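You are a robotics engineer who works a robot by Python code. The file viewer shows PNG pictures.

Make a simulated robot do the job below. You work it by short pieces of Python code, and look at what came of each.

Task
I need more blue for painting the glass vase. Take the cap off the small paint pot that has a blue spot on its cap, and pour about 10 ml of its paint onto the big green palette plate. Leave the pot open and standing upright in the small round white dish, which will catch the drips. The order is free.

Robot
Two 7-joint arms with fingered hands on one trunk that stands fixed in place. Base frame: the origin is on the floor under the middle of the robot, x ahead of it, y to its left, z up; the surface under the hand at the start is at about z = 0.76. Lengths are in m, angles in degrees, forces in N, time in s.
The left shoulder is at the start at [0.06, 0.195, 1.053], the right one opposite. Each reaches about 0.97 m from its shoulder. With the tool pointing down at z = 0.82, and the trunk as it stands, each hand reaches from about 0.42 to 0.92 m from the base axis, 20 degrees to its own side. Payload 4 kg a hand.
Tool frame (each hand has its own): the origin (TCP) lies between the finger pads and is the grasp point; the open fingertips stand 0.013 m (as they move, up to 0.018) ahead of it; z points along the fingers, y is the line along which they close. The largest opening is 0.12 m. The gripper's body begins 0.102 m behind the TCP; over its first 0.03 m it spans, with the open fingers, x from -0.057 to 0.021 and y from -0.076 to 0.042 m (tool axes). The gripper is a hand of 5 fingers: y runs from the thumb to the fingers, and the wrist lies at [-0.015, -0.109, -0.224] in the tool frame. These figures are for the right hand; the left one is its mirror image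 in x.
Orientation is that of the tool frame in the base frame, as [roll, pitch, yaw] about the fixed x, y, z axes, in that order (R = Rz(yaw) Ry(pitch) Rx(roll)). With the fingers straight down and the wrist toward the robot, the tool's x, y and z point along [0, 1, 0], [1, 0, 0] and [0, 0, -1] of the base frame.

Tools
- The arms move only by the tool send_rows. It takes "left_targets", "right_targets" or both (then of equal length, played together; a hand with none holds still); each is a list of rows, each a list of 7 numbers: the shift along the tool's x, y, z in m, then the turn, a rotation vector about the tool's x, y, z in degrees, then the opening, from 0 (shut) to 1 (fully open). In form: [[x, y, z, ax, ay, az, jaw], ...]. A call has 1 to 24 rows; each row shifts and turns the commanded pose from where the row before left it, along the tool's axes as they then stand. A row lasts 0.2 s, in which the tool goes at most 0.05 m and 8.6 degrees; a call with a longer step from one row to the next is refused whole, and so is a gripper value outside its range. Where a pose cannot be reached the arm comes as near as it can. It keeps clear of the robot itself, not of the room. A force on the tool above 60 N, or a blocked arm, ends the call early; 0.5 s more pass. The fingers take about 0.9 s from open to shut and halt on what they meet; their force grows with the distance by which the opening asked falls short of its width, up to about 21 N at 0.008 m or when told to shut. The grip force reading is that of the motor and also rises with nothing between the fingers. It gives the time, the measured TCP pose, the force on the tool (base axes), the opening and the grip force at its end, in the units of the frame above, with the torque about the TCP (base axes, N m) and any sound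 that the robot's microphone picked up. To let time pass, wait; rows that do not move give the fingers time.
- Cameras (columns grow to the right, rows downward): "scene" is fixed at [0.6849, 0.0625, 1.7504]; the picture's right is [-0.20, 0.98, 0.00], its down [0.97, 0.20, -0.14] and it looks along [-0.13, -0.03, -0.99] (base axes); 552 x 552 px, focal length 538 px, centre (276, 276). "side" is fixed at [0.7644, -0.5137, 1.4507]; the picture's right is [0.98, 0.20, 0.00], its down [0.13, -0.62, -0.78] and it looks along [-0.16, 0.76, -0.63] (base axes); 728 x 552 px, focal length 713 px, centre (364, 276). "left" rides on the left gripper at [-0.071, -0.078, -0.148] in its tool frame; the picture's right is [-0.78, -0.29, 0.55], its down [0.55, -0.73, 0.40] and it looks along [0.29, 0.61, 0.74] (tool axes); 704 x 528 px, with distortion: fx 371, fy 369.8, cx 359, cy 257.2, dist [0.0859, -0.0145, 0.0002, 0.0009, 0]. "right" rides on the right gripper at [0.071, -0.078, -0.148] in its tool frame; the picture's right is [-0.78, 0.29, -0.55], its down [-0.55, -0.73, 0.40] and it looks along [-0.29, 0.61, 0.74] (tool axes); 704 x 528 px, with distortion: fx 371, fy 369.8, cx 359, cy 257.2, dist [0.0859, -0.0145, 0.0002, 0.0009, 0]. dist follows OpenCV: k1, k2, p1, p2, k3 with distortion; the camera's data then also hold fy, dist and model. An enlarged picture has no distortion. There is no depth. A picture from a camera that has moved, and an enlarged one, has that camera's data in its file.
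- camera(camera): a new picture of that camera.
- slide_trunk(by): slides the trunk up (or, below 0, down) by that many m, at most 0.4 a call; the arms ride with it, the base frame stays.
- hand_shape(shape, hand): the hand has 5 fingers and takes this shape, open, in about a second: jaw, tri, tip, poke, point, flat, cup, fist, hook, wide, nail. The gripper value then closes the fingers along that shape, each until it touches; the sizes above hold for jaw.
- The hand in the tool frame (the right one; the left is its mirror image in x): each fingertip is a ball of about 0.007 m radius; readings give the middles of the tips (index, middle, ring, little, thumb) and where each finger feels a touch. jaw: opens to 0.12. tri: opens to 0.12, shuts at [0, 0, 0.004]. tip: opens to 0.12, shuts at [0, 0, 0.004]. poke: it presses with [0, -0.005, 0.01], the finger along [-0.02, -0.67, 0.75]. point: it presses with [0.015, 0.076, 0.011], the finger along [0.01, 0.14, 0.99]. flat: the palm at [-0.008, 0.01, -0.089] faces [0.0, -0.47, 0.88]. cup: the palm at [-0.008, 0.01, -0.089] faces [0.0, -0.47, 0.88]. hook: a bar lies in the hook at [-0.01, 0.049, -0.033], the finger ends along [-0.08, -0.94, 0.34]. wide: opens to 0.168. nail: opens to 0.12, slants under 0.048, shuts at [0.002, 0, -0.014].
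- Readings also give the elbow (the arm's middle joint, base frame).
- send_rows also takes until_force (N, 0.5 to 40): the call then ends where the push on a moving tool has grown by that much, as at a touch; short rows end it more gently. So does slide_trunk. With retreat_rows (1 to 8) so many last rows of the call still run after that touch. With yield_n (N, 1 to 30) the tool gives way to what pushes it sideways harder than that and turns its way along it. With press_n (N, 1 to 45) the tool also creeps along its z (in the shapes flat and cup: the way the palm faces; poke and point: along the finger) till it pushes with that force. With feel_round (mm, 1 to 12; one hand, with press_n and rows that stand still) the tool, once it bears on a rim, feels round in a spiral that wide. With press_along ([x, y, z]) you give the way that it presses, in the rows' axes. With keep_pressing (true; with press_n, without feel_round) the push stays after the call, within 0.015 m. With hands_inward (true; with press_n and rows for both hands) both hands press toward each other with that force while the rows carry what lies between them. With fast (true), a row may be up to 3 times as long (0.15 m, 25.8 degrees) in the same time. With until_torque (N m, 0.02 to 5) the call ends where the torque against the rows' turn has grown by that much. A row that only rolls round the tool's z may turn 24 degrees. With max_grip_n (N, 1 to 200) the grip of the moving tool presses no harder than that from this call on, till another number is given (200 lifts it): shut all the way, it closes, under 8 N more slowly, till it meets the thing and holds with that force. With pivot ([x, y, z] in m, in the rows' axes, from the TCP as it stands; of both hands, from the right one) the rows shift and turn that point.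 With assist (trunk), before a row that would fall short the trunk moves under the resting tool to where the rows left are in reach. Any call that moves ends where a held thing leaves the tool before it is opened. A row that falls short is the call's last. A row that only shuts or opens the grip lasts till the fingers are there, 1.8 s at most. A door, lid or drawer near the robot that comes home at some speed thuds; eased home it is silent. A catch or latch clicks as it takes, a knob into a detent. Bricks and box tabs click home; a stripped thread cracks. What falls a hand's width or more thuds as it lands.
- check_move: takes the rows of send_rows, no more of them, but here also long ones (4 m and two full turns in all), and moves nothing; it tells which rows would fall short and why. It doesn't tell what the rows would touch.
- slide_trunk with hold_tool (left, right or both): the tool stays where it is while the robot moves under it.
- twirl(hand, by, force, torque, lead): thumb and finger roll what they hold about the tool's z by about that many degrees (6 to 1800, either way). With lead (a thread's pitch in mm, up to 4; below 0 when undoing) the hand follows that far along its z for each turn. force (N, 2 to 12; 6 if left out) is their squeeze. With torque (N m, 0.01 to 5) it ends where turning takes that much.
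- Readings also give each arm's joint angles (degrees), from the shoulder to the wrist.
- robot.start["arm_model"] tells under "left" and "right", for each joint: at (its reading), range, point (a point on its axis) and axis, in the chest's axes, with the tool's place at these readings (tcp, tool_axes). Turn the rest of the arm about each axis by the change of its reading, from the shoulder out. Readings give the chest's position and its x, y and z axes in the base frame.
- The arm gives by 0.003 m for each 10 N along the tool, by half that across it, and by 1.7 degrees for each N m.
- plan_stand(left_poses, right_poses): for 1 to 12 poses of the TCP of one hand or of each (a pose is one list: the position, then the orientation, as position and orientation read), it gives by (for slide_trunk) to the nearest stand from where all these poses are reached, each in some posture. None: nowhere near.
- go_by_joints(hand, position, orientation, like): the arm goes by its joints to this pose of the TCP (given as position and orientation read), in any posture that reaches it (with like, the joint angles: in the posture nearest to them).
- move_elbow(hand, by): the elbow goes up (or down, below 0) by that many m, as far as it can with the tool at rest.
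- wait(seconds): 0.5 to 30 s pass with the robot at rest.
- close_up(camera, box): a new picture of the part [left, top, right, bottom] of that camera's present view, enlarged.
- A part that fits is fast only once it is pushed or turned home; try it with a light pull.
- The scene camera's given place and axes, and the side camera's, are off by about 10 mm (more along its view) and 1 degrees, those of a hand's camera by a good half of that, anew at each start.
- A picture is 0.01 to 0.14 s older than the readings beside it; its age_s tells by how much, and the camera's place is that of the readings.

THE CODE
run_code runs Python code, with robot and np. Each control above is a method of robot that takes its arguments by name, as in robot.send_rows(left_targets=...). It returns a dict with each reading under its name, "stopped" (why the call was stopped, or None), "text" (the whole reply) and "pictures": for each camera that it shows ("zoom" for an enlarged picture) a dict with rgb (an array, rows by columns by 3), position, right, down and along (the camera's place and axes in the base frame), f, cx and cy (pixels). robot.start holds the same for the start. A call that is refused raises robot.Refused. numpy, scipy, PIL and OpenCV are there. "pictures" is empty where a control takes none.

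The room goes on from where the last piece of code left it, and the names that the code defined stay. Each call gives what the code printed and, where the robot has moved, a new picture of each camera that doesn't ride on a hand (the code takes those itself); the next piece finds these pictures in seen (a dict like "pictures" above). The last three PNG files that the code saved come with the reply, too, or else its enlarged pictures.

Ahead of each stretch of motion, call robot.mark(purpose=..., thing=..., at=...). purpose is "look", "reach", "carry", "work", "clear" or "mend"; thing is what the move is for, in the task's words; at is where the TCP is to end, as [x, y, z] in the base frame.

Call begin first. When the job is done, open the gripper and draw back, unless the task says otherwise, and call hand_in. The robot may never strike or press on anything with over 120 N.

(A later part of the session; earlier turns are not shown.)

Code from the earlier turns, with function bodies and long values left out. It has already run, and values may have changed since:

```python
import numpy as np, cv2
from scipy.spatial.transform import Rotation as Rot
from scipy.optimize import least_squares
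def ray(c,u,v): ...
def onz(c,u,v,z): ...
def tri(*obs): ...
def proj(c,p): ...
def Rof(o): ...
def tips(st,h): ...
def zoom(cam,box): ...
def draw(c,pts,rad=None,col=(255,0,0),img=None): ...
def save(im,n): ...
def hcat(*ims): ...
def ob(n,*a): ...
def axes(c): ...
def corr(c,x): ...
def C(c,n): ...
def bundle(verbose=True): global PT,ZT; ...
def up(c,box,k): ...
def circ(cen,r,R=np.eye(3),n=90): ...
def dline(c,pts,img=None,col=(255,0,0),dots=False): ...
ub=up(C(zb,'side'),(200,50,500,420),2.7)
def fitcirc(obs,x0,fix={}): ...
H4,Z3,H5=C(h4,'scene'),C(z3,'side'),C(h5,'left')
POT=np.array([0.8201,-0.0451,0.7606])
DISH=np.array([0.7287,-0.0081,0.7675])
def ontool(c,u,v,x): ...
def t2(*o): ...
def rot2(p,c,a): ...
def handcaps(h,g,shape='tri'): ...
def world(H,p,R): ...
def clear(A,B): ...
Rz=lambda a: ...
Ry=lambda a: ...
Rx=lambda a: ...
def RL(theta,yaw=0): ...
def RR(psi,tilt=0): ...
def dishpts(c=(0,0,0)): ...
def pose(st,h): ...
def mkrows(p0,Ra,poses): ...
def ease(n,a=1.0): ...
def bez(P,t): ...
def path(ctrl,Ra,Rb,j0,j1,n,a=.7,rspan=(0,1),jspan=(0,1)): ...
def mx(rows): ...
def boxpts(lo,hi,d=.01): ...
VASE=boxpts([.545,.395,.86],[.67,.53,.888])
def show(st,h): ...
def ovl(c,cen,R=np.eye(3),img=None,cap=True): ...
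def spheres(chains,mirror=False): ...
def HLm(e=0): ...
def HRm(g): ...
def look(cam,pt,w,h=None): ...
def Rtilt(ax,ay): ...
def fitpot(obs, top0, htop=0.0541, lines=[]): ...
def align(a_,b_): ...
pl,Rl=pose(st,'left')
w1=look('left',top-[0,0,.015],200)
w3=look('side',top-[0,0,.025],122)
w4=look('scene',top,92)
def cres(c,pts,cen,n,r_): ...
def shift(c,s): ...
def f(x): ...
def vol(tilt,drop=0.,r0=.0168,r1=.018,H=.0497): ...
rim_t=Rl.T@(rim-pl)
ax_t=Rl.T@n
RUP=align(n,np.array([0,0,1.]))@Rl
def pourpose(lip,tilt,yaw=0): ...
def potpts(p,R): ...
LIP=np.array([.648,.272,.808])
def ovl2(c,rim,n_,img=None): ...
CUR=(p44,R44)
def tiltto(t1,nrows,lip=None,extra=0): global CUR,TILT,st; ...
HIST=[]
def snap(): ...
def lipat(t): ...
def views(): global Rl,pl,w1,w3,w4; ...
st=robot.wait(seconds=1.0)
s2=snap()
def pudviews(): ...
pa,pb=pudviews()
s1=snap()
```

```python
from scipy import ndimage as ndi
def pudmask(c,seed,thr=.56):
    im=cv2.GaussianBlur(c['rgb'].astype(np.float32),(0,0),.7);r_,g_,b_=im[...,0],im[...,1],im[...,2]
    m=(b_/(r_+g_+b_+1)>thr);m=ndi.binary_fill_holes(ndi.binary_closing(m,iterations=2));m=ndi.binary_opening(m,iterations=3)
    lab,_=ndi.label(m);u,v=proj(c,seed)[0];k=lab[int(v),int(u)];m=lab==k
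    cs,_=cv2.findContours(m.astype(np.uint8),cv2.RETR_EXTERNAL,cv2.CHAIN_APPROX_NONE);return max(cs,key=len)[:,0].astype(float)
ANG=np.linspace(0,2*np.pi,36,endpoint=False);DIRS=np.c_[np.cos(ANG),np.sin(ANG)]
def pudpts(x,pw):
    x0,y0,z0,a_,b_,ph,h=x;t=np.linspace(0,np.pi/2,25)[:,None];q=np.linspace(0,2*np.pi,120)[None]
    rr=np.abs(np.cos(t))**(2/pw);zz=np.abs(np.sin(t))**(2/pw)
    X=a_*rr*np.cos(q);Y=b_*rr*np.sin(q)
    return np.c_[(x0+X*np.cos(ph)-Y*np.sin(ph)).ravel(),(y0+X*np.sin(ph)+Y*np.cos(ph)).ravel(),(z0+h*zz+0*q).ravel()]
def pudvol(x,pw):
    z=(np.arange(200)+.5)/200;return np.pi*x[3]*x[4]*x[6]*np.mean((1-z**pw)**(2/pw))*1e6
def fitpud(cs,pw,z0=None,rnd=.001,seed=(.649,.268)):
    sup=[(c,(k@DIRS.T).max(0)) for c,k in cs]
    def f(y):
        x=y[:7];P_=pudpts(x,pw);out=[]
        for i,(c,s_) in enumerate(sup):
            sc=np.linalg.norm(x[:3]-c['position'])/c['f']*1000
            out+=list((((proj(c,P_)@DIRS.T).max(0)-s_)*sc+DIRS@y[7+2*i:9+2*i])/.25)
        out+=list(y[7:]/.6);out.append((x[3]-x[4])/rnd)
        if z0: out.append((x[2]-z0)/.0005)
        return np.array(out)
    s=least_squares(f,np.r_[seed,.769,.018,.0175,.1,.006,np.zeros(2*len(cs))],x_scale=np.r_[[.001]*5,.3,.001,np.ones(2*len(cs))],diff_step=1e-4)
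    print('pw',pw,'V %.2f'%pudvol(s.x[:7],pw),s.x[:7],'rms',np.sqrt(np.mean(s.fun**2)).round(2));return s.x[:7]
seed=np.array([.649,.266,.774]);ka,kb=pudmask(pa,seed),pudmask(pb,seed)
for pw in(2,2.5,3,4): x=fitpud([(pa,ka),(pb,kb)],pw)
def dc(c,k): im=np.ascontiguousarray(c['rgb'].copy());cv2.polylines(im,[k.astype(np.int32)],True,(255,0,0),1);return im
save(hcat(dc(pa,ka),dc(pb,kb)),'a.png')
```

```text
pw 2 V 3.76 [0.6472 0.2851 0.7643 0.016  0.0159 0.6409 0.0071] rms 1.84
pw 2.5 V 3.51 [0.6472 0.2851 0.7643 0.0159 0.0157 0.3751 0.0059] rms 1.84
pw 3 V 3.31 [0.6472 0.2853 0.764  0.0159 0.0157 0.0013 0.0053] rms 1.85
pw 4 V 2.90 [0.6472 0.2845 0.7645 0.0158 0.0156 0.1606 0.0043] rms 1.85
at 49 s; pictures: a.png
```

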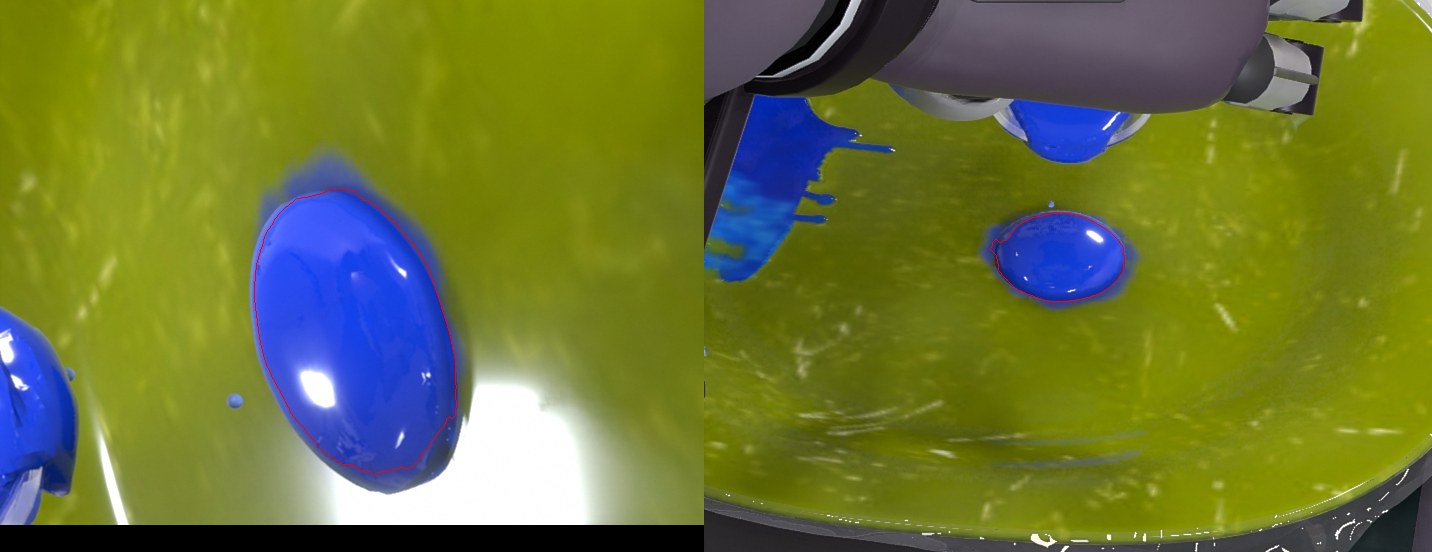

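```python
seed=np.array([.647,.282,.770])
def pudviews():
    a_=look('left',seed,170);b_=look('side',seed,122);return a_,up(b_,(214,166,514,386),2.5)
tiltto(104,3,extra=1);s1=snap()
st=robot.wait(seconds=1.5);print(st['time'],st.get('left_mean force'));s2=snap();pa,pb=pudviews()
ka,kb=pudmask(pa,seed,.52),pudmask(pb,seed,.52)
for pw in(2,3): x=fitpud([(pa,ka),(pb,kb)],pw,seed=seed[:2])
save(s1,'a.png');save(s2,'b.png');save(hcat(dc(pa,ka),dc(pb,kb)),'c.png')
```

```text
50.6 None [0.6459, 0.2823, 0.8357] 0.0274
52.7 [0.08, 0.18, -0.18]
pw 2 V 8.57 [0.6454 0.2797 0.7676 0.021  0.0207 0.3061 0.0094] rms 0.74
pw 3 V 7.59 [0.6454 0.2792 0.7677 0.0209 0.0204 0.3605 0.0071] rms 0.84
at 53 s; pictures: scene, side, a.png, b.png, c.png
```

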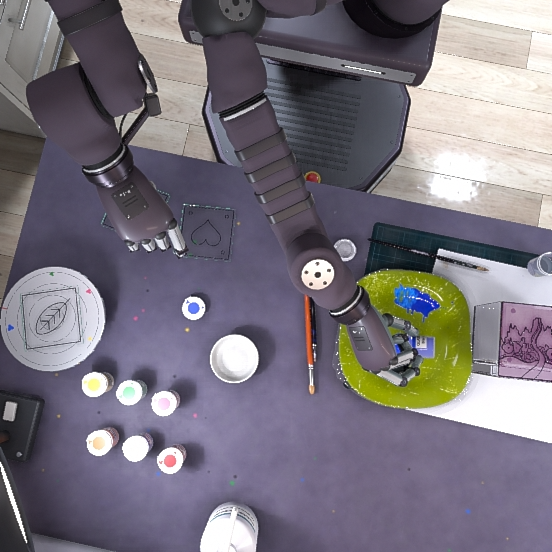

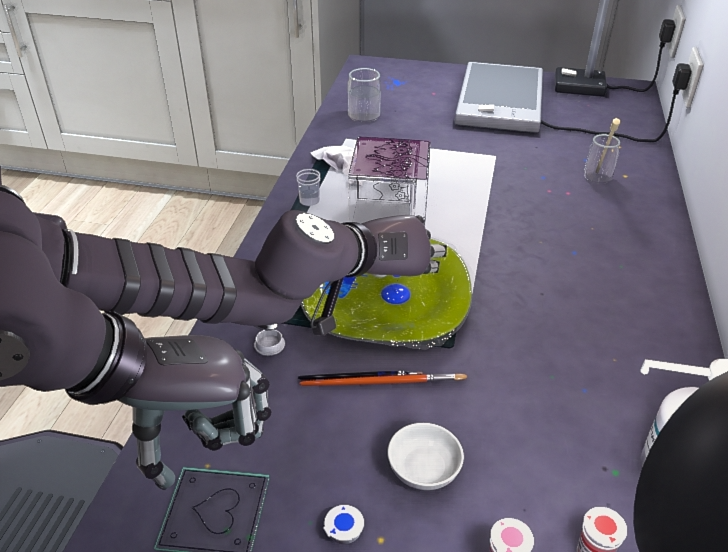

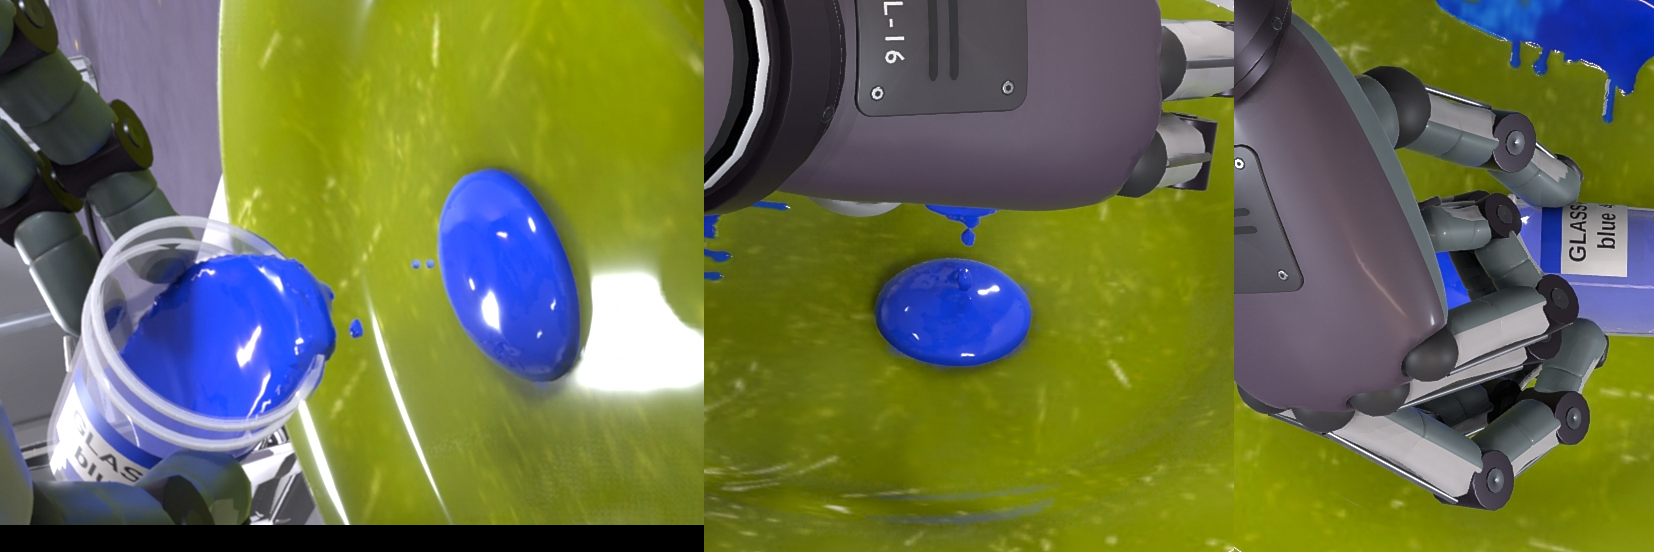

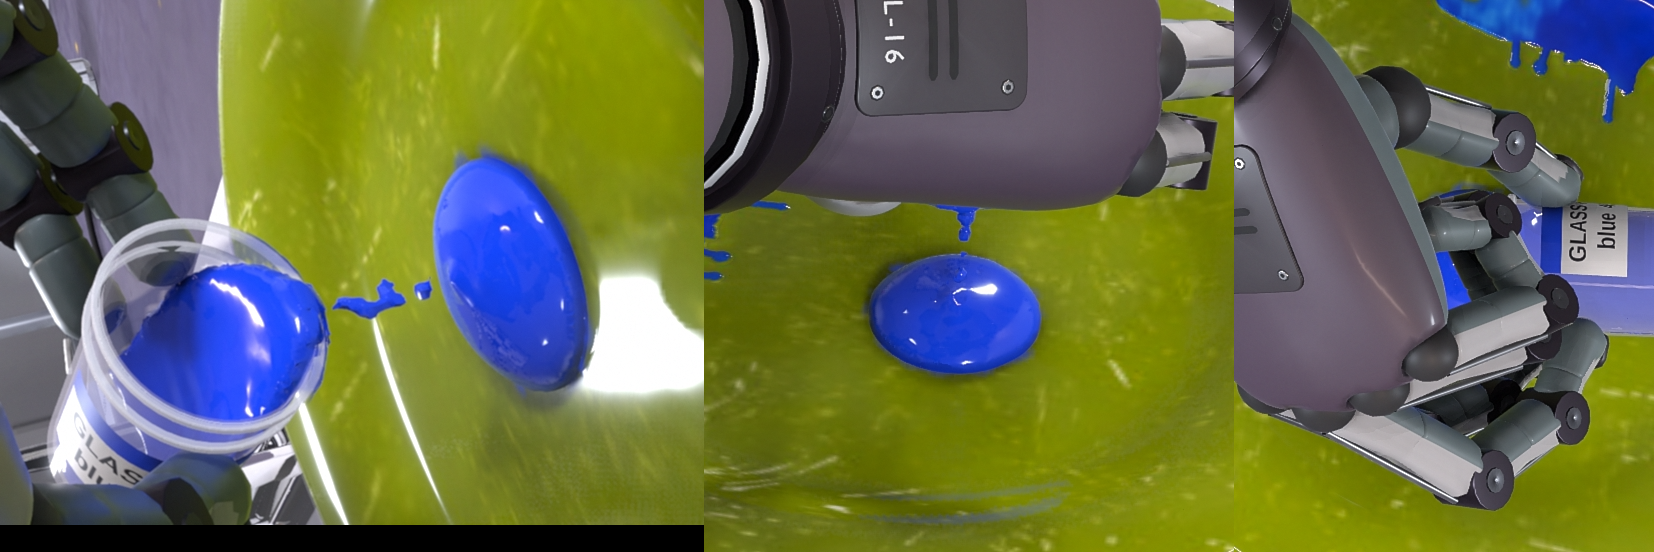

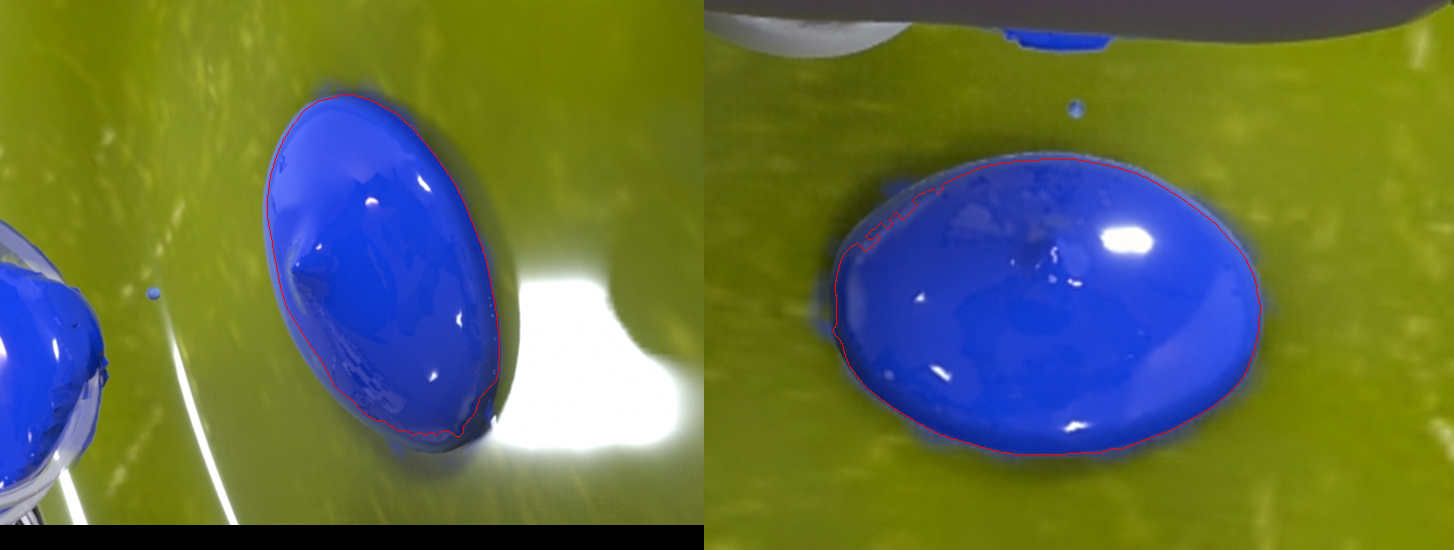

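```python
print('cusp',tri((pa,298,270),(pb,1052-704,262)))
print('drop',tri((pa,153,294),(pb,1076-704,108)))
# plate floor height: match its texture between the scene (start) and side, left views
def rect(c,z,cx=.645,cy=.28,half=.05,n=400):
    g=np.linspace(-half,half,n);X,Y=np.meshgrid(cx+g,cy+g);q=proj(c,np.c_[X.ravel(),Y.ravel(),0*X.ravel()+z]).astype(np.float32)
    return cv2.remap(c['rgb'],q[:,0].reshape(n,n),q[:,1].reshape(n,n),cv2.INTER_LINEAR)
def hp(im): g=im.astype(np.float32)[...,2]+im[...,0];return np.clip(cv2.GaussianBlur(g,(0,0),2)-cv2.GaussianBlur(g,(0,0),10),-25,25)
for nm,(c1,c2) in dict(scene_side=(H4,Z3),scene_left0=(H4,H5)).items():
    zs=np.arange(.760,.776,.001);print(nm,[(round(z,3),round(float(np.corrcoef(hp(rect(c1,z,cx=.66,half=.035)).ravel(),hp(rect(c2,z,cx=.66,half=.035)).ravel())[0,1]),2)) for z in zs])
t_,tl,h1_,h3_,h4_,_=HIST[-1]
save(up(h1_,(0,190,380,525),3)['rgb'],'a.png');save(up(h4_,(170,130,552,400),3)['rgb'],'b.png')
save(hcat(rect(pa,.767),rect(pb,.767),rect(h4_,.767),rect(H4,.767)),'c.png')
```

```text
cusp (array([0.6457, 0.272 , 0.7813]), [0.0013, 0.0013])
drop (array([0.6474, 0.2742, 0.7984]), [0.0007, 0.0007])
scene_side [(np.float64(0.76), -0.02), (np.float64(0.761), -0.03), (np.float64(0.762), -0.04), (np.float64(0.763), -0.05), (np.float64(0.764), -0.03), (np.float64(0.765), 0.0), (np.float64(0.766), 0.06), (np.float64(0.767), 0.19), (np.float64(0.768), 0.48), (np.float64(0.769), 0.84), (np.float64(0.77), 0.88), (np.float64(0.771), 0.51), (np.float64(0.772), 0.12), (np.float64(0.773), -0.05), (np.float64(0.774), -0.08), (np.float64(0.775), -0.07), (np.float64(0.776), -0.06)]
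scene_left0 [(np.float64(0.76), -0.08), (np.float64(0.761), -0.1), (np.float64(0.762), -0.12), (np.float64(0.763), -0.12), (np.float64(0.764), -0.1), (np.float64(0.765), -0.04), (np.float64(0.766), 0.05), (np.float64(0.767), 0.16), (np.float64(0.768), 0.27), (np.float64(0.769), 0.35), (np.float64(0.77), 0.36), (np.float64(0.771), 0.31), (np.float64(0.772), 0.23), (np.float64(0.773), 0.14), (np.float64(0.774), 0.08), (np.float64(0.775), 0.03), (np.float64(0.776), 0.01)]
at 53 s; pictures: a.png, b.png, c.png
```

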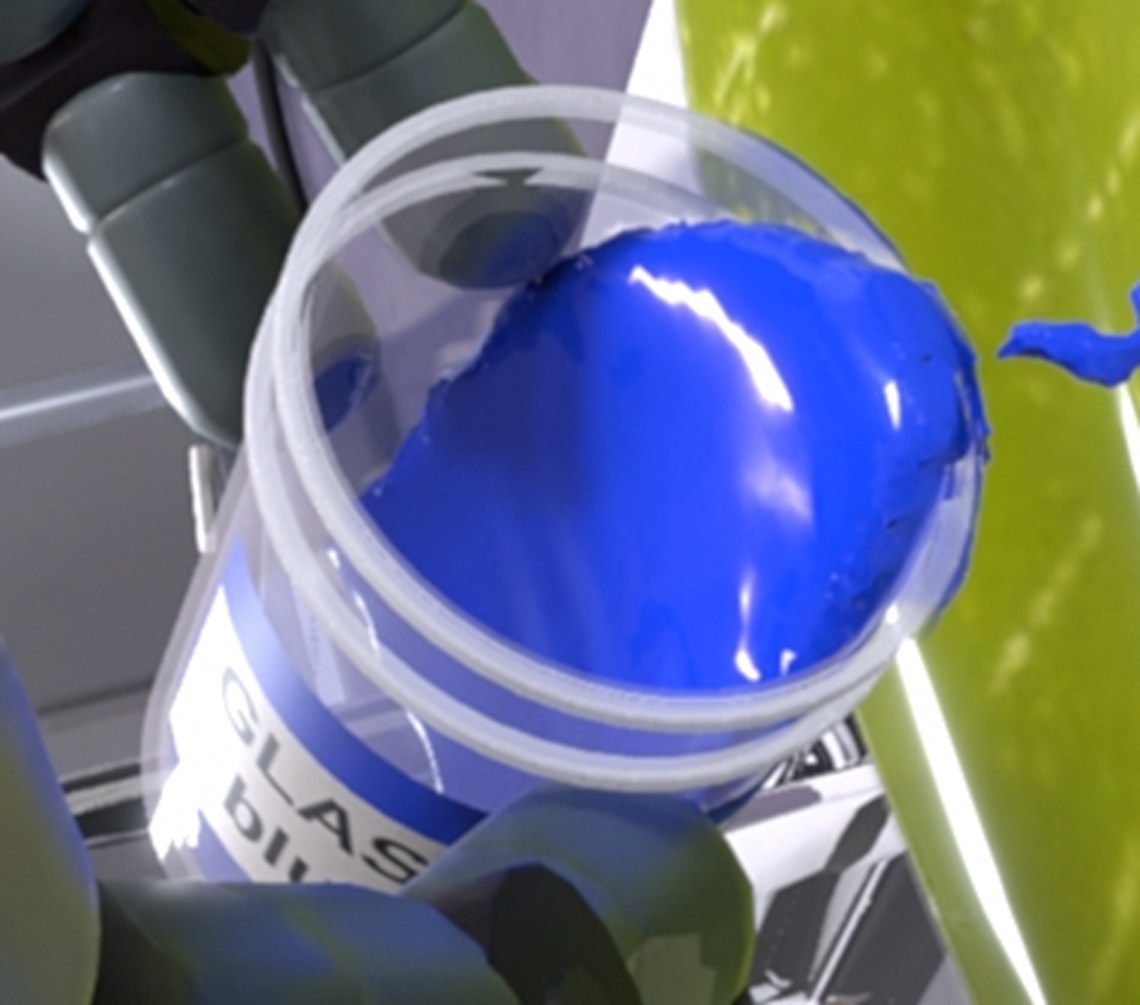

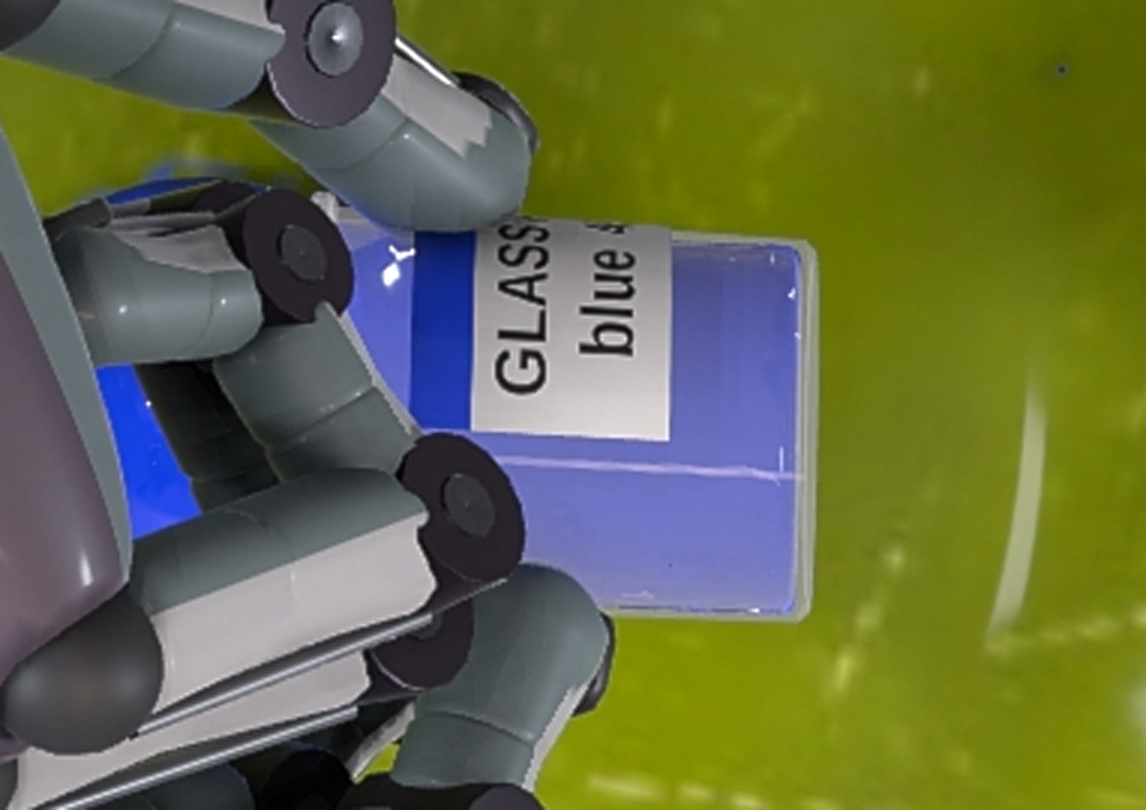

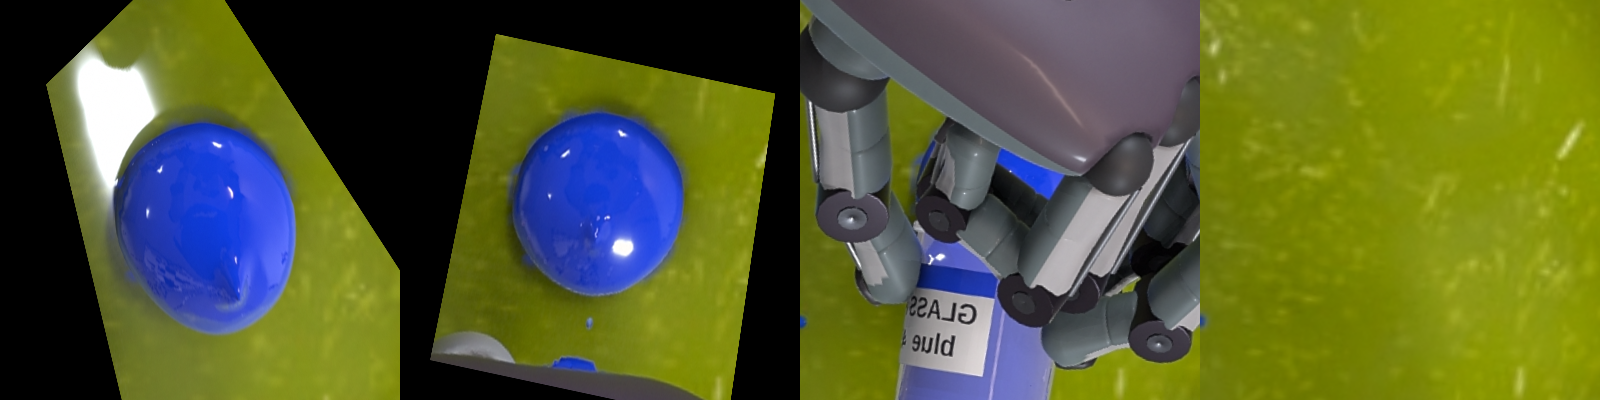

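```python
U1=up(h1_,(0,190,380,525),3);U4=up(h4_,(170,130,552,400),3)
ro=[(U1,[(570,103),(700,128),(820,200),(965,450),(940,570),(870,655),(780,700),(680,708),(540,672),(400,575),(310,440),(285,330),(320,220),(430,130)])]
bo=[(U1,[(540,168),(420,195),(690,775),(560,757),(430,690),(320,570),(265,440)])]
pl,Rl=pose(st,'left');n0=Rl@ax_t;Q0=align(np.array([0,0,1.]),n0)
def f(x):
    n=Q0@Rtilt(*x[3:5])[:,2];out=[]
    for c,pts in ro: out+=cres(c,pts,x[:3],n,.019)
    for c,pts in bo: out+=cres(c,pts,x[:3]-n*.0069,n,.019)
    out+=cres(U1,[(141,770),(155,850)],x[:3]-n*.0488,n,.018)
    return np.array(out)
s=least_squares(f,np.r_[pl+Rl@rim_t,0,0],x_scale=.001);rim=s.x[:3];n=Q0@Rtilt(*s.x[3:5])[:,2]
print(np.std(s.fun),'tilt',np.degrees(np.arccos(n[2])),Rl.T@(rim-pl),Rl.T@n)
dn=np.array([0,0,-1.]);dn=dn-n*(dn@n);dn/=np.linalg.norm(dn);lt=np.cross(n,dn)
def wall(c,u,v,far=True,r_=.0175):
    o,d=ray(c,u,v);o2=np.array([(o-rim)@dn,(o-rim)@lt]);d2=np.array([d@dn,d@lt]);A=d2@d2;B=o2@d2;Cc=o2@o2-r_**2;t=(-B+(1 if far else -1)*np.sqrt(max(B*B-A*Cc,0)))/A
    w=o+d*t-rim;return np.array([.0502+w@n,r_-w@dn,w@lt])
for uv in[(900,270),(800,230),(690,222),(600,245),(530,290),(480,350),(435,395),(400,455),(365,495),(330,560),(280,620),(220,700)]: print(uv,wall(U1,*uv))
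```

```text
0.1790676601750226 tilt 104.44718239655609 [-0.0155 -0.0022 -0.0073] [-0.7526 -0.0008 -0.6585]
(900, 270) [0.0527 0.0004 0.0037]
(800, 230) [0.0486 0.0029 0.0096]
(690, 222) [0.044  0.0068 0.0139]
(600, 245) [0.039  0.0104 0.016 ]
(530, 290) [0.0332 0.013  0.0169]
(480, 350) [0.0262 0.0143 0.0172]
(435, 395) [0.0208 0.0159 0.0174]
(400, 455) [0.0135 0.0164 0.0175]
(365, 495) [0.0085 0.0176 0.0175]
(330, 560) [-0.0002  0.018   0.0175]
(280, 620) [-0.0079  0.02    0.0173]
(220, 700) [-0.0184  0.0223  0.0168]
at 53 s; pictures: none, as the robot has not moved
```

```python
rim_t0,ax_t0=rim_t.copy(),ax_t.copy()
def lipat(t): return LIP+[0,0,max(0,(66-t))*.0007]+np.array([0,-.0005,0])*max(0,66-t)
ps=[]
for t in(103.5,101.5,96,88,80,72,64,56,48,41,36,34):
    p,R=pourpose(lipat(t),t);ps.append((p,R,0))
rows=mkrows(*CUR,ps);print(mx(rows),[round(potpts(p,R)[:,2].min(),3) for p,R,j in ps],clear(world(HLm(),*ps[-1][:2]),VASE))
st=robot.send_rows(left_targets=rows);CUR=ps[-1][:2];TILT=34;show(st,'left')
s1=snap();save(s1,'a.png')
pl,Rl=pose(st,'left');v1=look('left',pl+Rl@rim_t,240);v3=look('side',np.array([.647,.27,.795]),122);save(hcat(v1['rgb'],v3['rgb']),'b.png')
```

```text
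(12, np.float64(0.0042), np.float64(8.0)) [np.float64(0.807), np.float64(0.807), np.float64(0.807), np.float64(0.807), np.float64(0.8), np.float64(0.794), np.float64(0.788), np.float64(0.788), np.float64(0.788), np.float64(0.788), np.float64(0.789), np.float64(0.79)] (0.0331, 'little', 'box')
{'position': [0.6437, 0.2875, 0.8299], 'orientation': [-179.7, 14.3, 100.6], 'contact_force': [1.0, -0.3, -0.3], 'wrist_torque': [0.01, 0.02, 0.0], 'finger_gap': 0.0274, 'gripper_force': 14.8, 'shape': 'tri', 'fingertips': [[-0.009, 0.0217, 0.0051], [0.0092, 0.02, 0.0047], [0.0241, -0.0054, -0.0787], [0.0375, -0.0069, -0.0838], [-0.0013, -0.0229, 0.0042]], 'touch': [[-0.0095, 0.0179, 0.0042], [0.0058, 0.0156, 0.0091], None, None, [-0.0008, -0.0179, 0.0048]], 'joint angles': [-3.6, 32.8, -16.1, 112.3, -26.4, -5.1, 28.6], 'elbow': [0.2801, 0.2898, 1.3124]} stopped None t 56.1
at 57 s; pictures: scene, side, a.png, b.png
```

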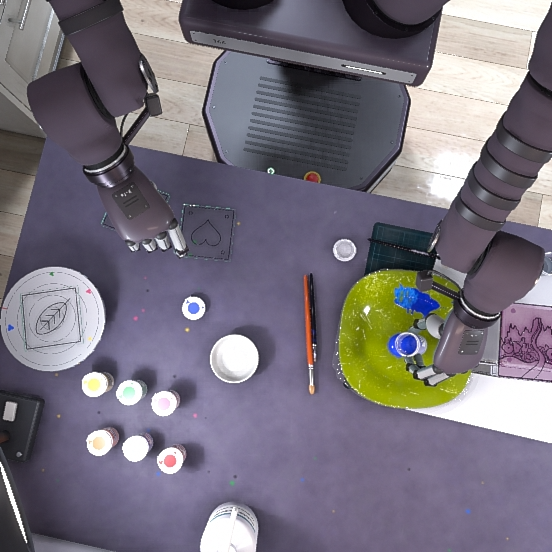

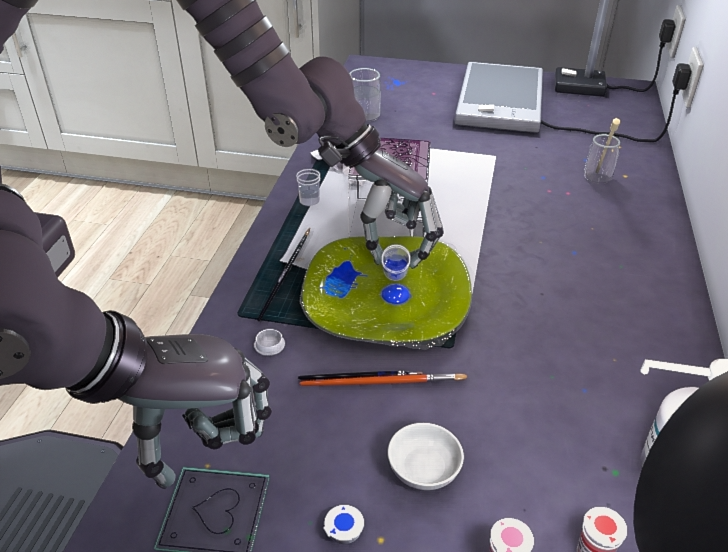

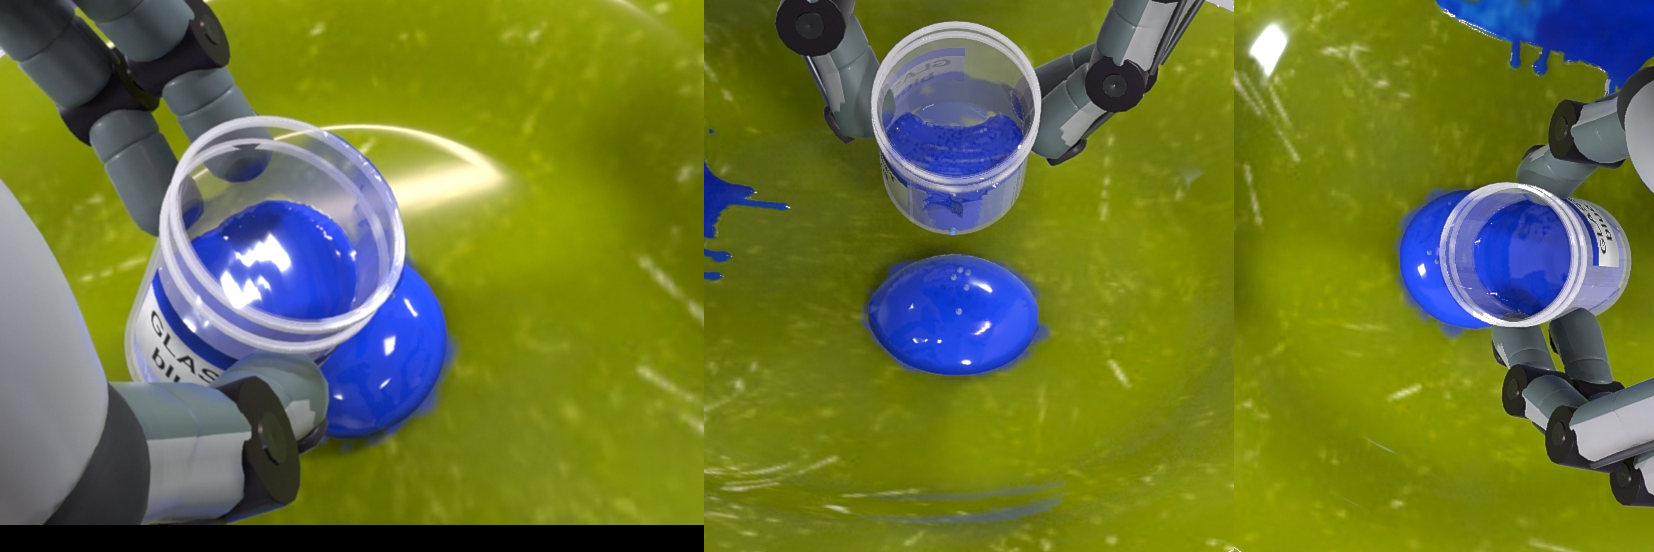

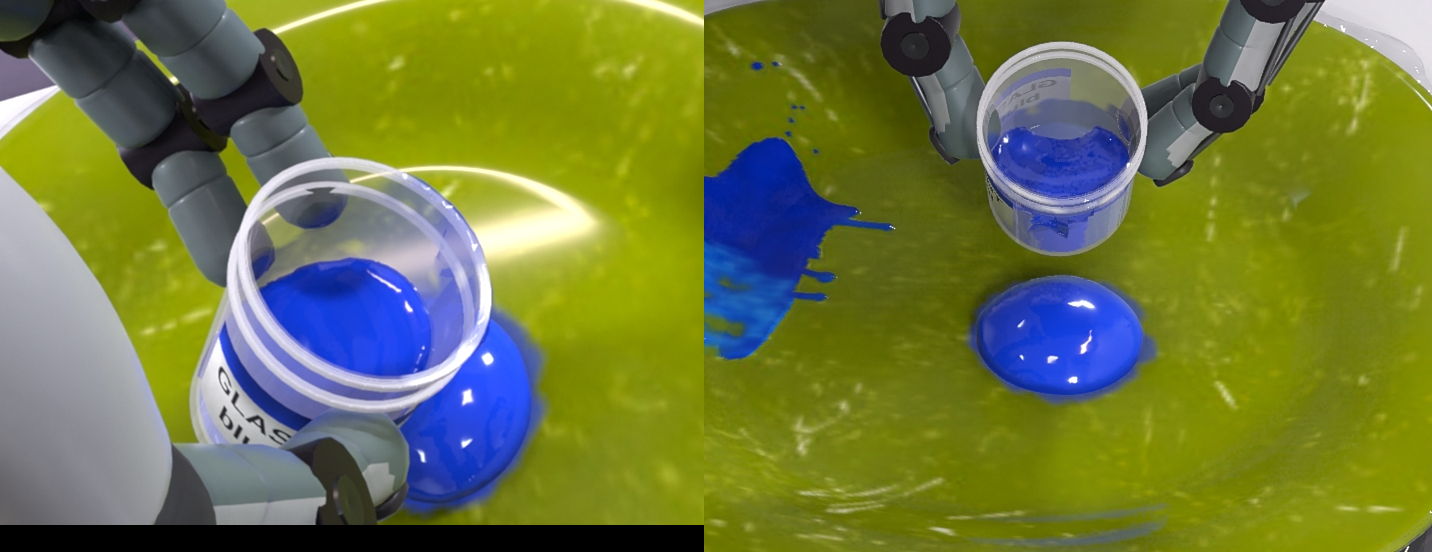

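```python
rim_t=np.array([-0.0158,-0.0018,-0.0071]);ax_t=np.array([-0.750,-0.011,-0.661]);ax_t/=np.linalg.norm(ax_t)
pl,Rl=pose(st,'left');RV=align(RUP@ax_t,np.array([0,0,1.]))@RUP
PV=np.array([.668,.212,.852])
robot.mark(purpose='carry',thing='open blue paint pot, toward the white dish',at=[float(x) for x in PV])
pL=path([CUR[0],CUR[0]+[.005,-.03,.018],PV],CUR[1],RV,0,0,7,a=.9)
rows=mkrows(*CUR,pL);print(mx(rows),[(round(potpts(p,R)[:,2].min(),3),clear(world(HLm(),p,R),VASE)[0]) for p,R,j in pL])
st=robot.send_rows(left_targets=rows);CUR=(PV,RV)
st=robot.wait(seconds=1.5);show(st,'left')
pl,Rl=pose(st,'left');c=pl+Rl@rim_t
w1=look('left',c-[0,0,.015],200);w2=look('right',c-[0,0,.025],118);w3=look('side',c-[0,0,.03],122);w4=look('scene',c+[0,.03,0],92)
W3=up(w3,(230,100,510,440),3)
save(w1['rgb'],'a.png');save(hcat(w2['rgb'],w4['rgb'],w3['rgb']),'b.png');save(W3['rgb'],'c.png')
```

```text
(7, np.float64(0.0167), np.float64(7.04)) [(np.float64(0.792), 0.0348), (np.float64(0.798), 0.0381), (np.float64(0.804), 0.0395), (np.float64(0.81), 0.0418), (np.float64(0.814), 0.0442), (np.float64(0.817), 0.0435), (np.float64(0.819), 0.0425)]
{'position': [0.6672, 0.2124, 0.852], 'orientation': [-178.8, 48.5, 100.7], 'contact_force': [0.1, -0.4, 0.3], 'mean force': [0.13, -0.06, -0.38], 'wrist_torque': [-0.01, 0.0, 0.03], 'finger_gap': 0.0274, 'gripper_force': 14.8, 'shape': 'tri', 'fingertips': [[-0.009, 0.0217, 0.0051], [0.0092, 0.02, 0.0047], [0.0241, -0.0054, -0.0787], [0.0375, -0.0069, -0.0838], [-0.0023, -0.0226, 0.0039]], 'touch': [[-0.0091, 0.0178, 0.0044], [0.0067, 0.0151, 0.0093], None, None, [-0.002, -0.0181, 0.0041]], 'joint angles': [50.9, 43.8, 42.5, 112.4, -62.6, -6.5, 56.4], 'elbow': [0.2446, 0.4528, 1.2071]} stopped None t 61.4
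at 62 s; pictures: scene, side, a.png, b.png, c.png
```

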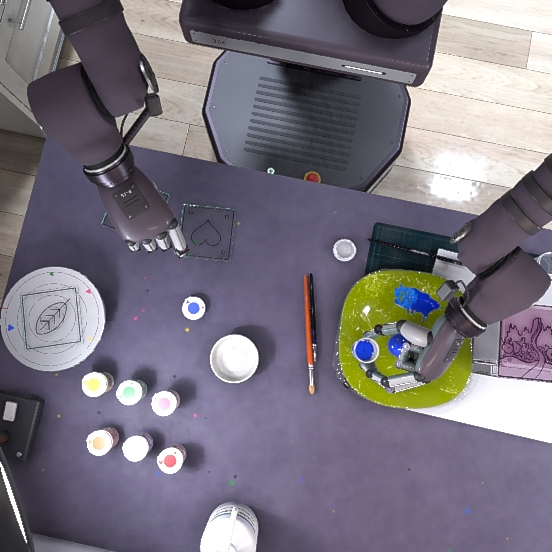

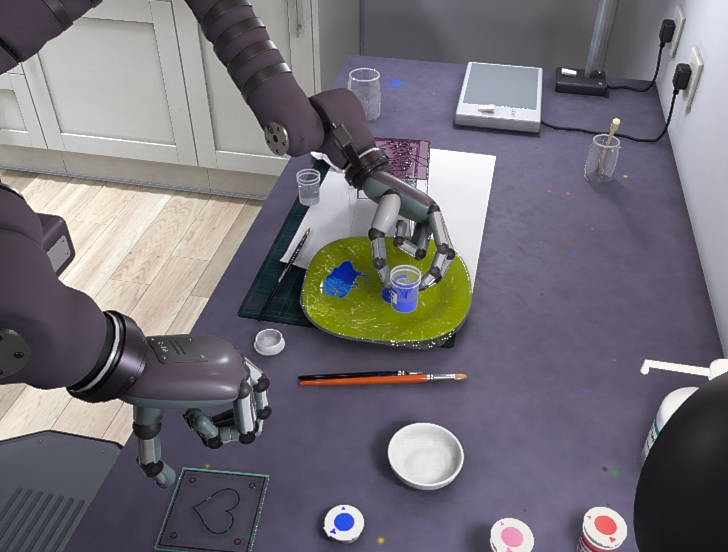

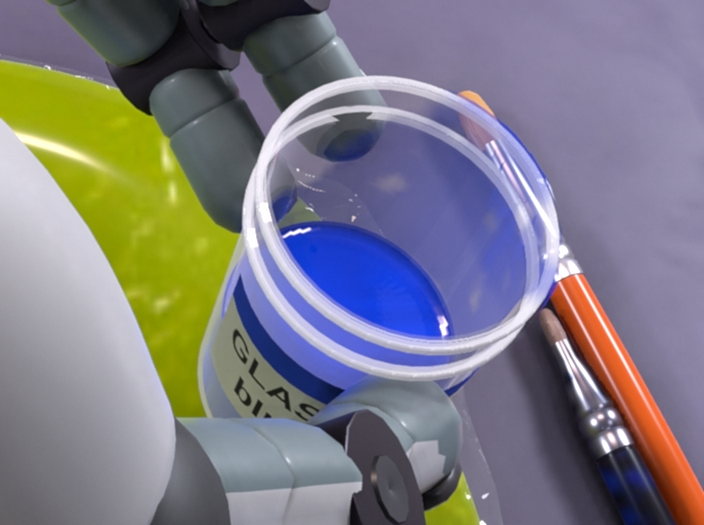

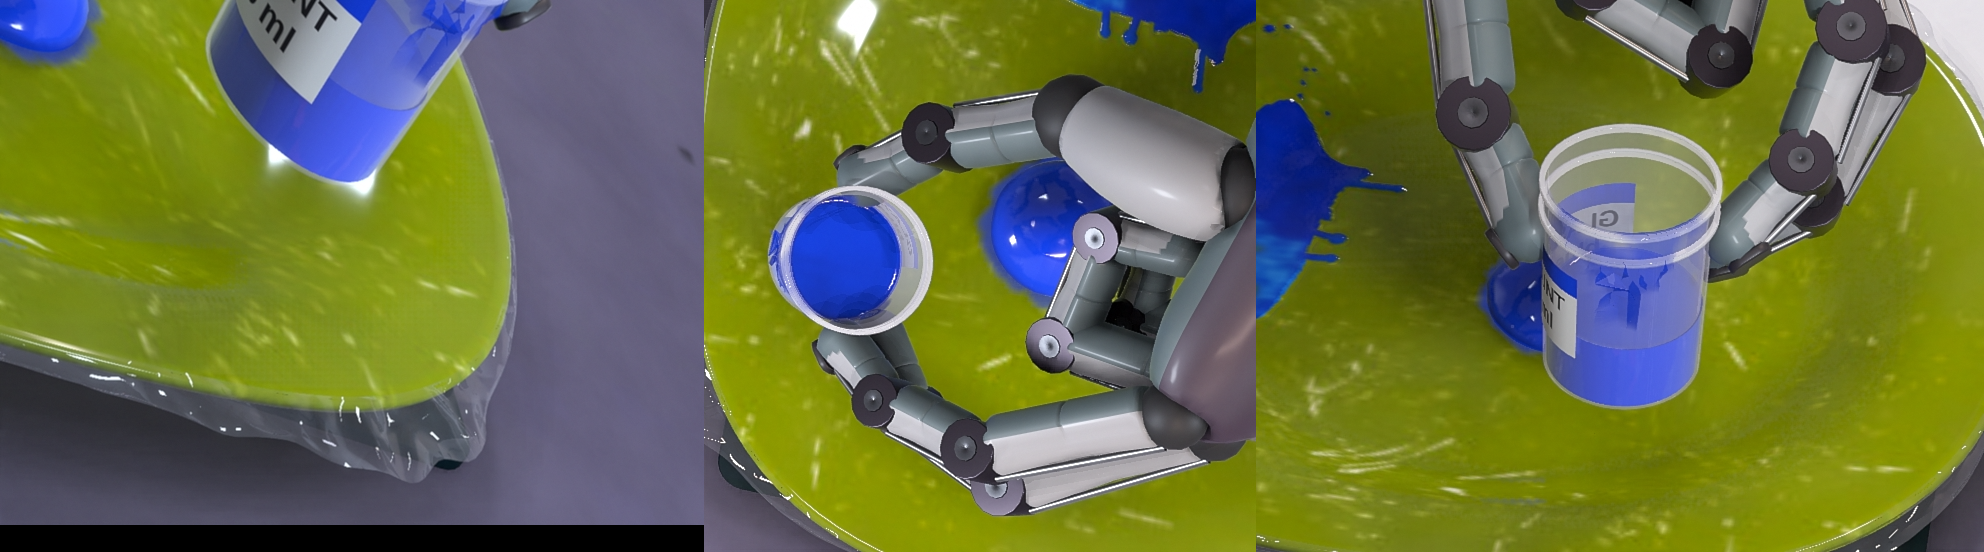

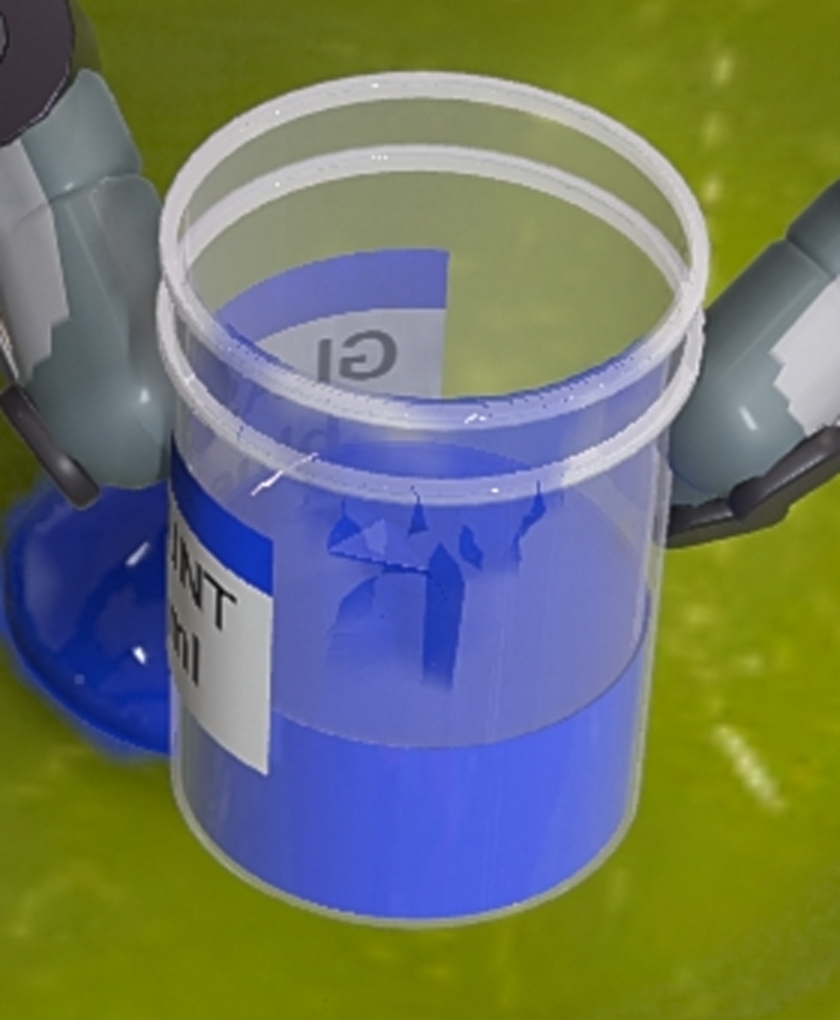

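```python
rimobs=[(w1,[(380,80),(455,102),(520,158),(554,240),(535,305),(485,338),(430,347),(350,323),(288,268),(261,190),(298,106)]),
 (w4,[(858-704,189),(929-704,260),(858-704,331),(787-704,260)]),
 (W3,[(420,85),(570,118),(665,190),(698,275),(640,360),(540,405),(440,416),(310,392),(205,320),(171,240),(215,155),(300,107)])]
b2=[(w1,[(360,110),(450,138),(410,373),(330,348),(275,290)]),(W3,[(415,158),(570,195),(270,192),(430,493),(300,465),(570,466),(205,395)])]
botobs=[(w2,[(206,48),(235,120),(290,168),(345,184)]),(W3,[(178,800),(240,875),(330,918),(420,927),(530,903),(612,845)]),(w1,[(198,370),(207,412)])]
def f(x):
    n=Rtilt(*x[3:5])[:,2];out=[];sh={id(w1):x[5:7],id(w2):x[7:9],id(w4):x[9:11],id(W3):[0,0]}
    for c,pts in rimobs: out+=cres(shift(c,sh[id(c)]),pts,x[:3],n,.019)
    for c,pts in b2: out+=cres(shift(c,sh[id(c)]),pts,x[:3]-n*.0069,n,.019)
    for c,pts in botobs: out+=cres(shift(c,sh[id(c)]),pts,x[:3]-n*.0488,n,.0181)
    return np.r_[out,x[5:]*300]
s=least_squares(f,np.r_[c,0,0,np.zeros(6)],x_scale=.001);x=s.x;rim=x[:3];n=Rtilt(*x[3:5])[:,2]
print(x,np.sqrt(np.mean(s.fun**2)),'axis',n,'in tool',Rl.T@(rim-pl),Rl.T@n)
L=[(W3,[(278,716),(340,738),(420,748),(510,735),(590,695),(640,635)])]
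for rr in (.0172,.0176): 
    s2=least_squares(lambda h:np.concatenate([cres(c_,p,rim-n*h[0],np.array([0,0,1.]),rr) for c_,p in L]),[.03],x_scale=.001);print('now',rr,s2.x,np.std(s2.fun).round(2))
L=L+[(shift(w1,x[5:7]),[(285,228),(320,221),(380,235),(425,272),(452,325)]),(W3,[(420,441)])]
s2=least_squares(lambda h:np.concatenate([cres(c_,p,rim-n*h[0],np.array([0,0,1.]),h[1]) for c_,p in L]),[.03,.0175],x_scale=.001);print('both',s2.x,np.std(s2.fun))
# label ruler
def hw(c_,u,v,cen,n_,r_):
    o,d=ray(c_,u,v);o2=(o-cen)-n_*((o-cen)@n_);d2=d-n_*(d@n_);A=d2@d2;B=o2@d2;t=(-B-np.sqrt(B*B-A*(o2@o2-r_**2)))/A;return (o+d*t-cen)@n_
z_=np.array([0,0,1.])
a0=[hw(ub,297,702,POT,z_,.0187),hw(ub,258,896,POT,z_,.0182),hw(ub,430,774,POT,z_,.0176)]
a1=[hw(W3,273,543,rim,n,.0187),hw(W3,268,773,rim,n,.0182),hw(W3,420,748,rim,n,.0173)]
print(np.array(a0),np.array(a1));drop=(a0[2]-(a0[0]+a0[1])/2)-(a1[2]-(a1[0]+a1[1])/2);print('drop',drop,'ml',[round(np.pi*r_**2*drop*1e6,1) for r_ in(.017,.0174)])
```

```text
[ 0.668   0.2038  0.8681 -0.0113  0.0002 -0.0003 -0.0011  0.0012 -0.0024  0.0001 -0.0004] 0.28581112608420056 axis [0.0002 0.0113 0.9999] in tool [-0.0177 -0.0008 -0.0042] [-0.7416 -0.0117 -0.6707]
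now 0.0172 [0.0324] 0.17
now 0.0176 [0.032] 0.25
both [0.0325 0.017 ] 0.21247859559183416
[0.0359 0.0131 0.0293] [-0.0154 -0.0376 -0.0326]
drop 0.010908486148243513 ml [np.float64(9.9), np.float64(10.4)]
at 62 s; pictures: none, as the robot has not moved
```

```python
rim_t=np.array([-0.0170,-0.0012,-0.0055]);ax_t=Rl.T@n
RV=align(n,np.array([0,0,1.]))@Rl;fw=RV[:,2]*[1,1,0];fw/=np.linalg.norm(fw);ly=np.cross([0,0,1.],fw)
DW=dishpts(DISH+[0,0,.0003])
def placepose(off,roll,pitch=0,dz=0):
    Q=(Rot.from_rotvec(fw*np.radians(roll))*Rot.from_rotvec(ly*np.radians(pitch))).as_matrix();R=Q@RV
    bc=DISH+[0,0,.0004+dz]-ly*off+[0,0,.017*np.sin(np.radians(np.hypot(roll,pitch)))];return bc-R@(rim_t-ax_t*.0502),R
for off in(0,.002,.003):
    for roll,pitch in((0,0),(3,0),(4,0),(3,2),(5,0)):
        p,R=placepose(off,roll,pitch);print(off,roll,pitch,p,clear(world(HLm(),p,R),DW)[:2],clear(world(HLm(.008),p,R),DW)[:2])
```

```text
0 0 0 [ 0.7284 -0.0007  0.8018] (0.0163, 'thumb') (0.0179, 'thumb')
0 3 0 [ 0.7267 -0.001   0.8027] (0.0161, 'thumb') (0.0181, 'thumb')
0 4 0 [ 0.7261 -0.0011  0.803 ] (0.0161, 'thumb') (0.0181, 'thumb')
0 3 2 [ 0.7269 -0.0022  0.8031] (0.0175, 'thumb') (0.0194, 'thumb')
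0 5 0 [ 0.7255 -0.0012  0.8032] (0.016, 'thumb') (0.0182, 'thumb')
0.002 0 0 [ 0.7265 -0.001   0.8018] (0.0165, 'thumb') (0.0186, 'thumb')
0.002 3 0 [ 0.7247 -0.0013  0.8027] (0.0165, 'thumb') (0.0188, 'thumb')
0.002 4 0 [ 0.7241 -0.0014  0.803 ] (0.0165, 'thumb') (0.0189, 'thumb')
0.002 3 2 [ 0.7249 -0.0025  0.8031] (0.0179, 'thumb') (0.0201, 'thumb')
0.002 5 0 [ 0.7236 -0.0015  0.8032] (0.0165, 'thumb') (0.019, 'thumb')
0.003 0 0 [ 0.7255 -0.0012  0.8018] (0.0167, 'thumb') (0.019, 'thumb')
0.003 3 0 [ 0.7237 -0.0015  0.8027] (0.0167, 'thumb') (0.0193, 'thumb')
0.003 4 0 [ 0.7231 -0.0016  0.803 ] (0.0168, 'thumb') (0.0194, 'thumb')
0.003 3 2 [ 0.7239 -0.0026  0.8031] (0.0181, 'thumb') (0.0205, 'thumb')
0.003 5 0 [ 0.7226 -0.0017  0.8032] (0.0168, 'thumb') (0.0195, 'thumb')
at 62 s; pictures: none, as the robot has not moved
```

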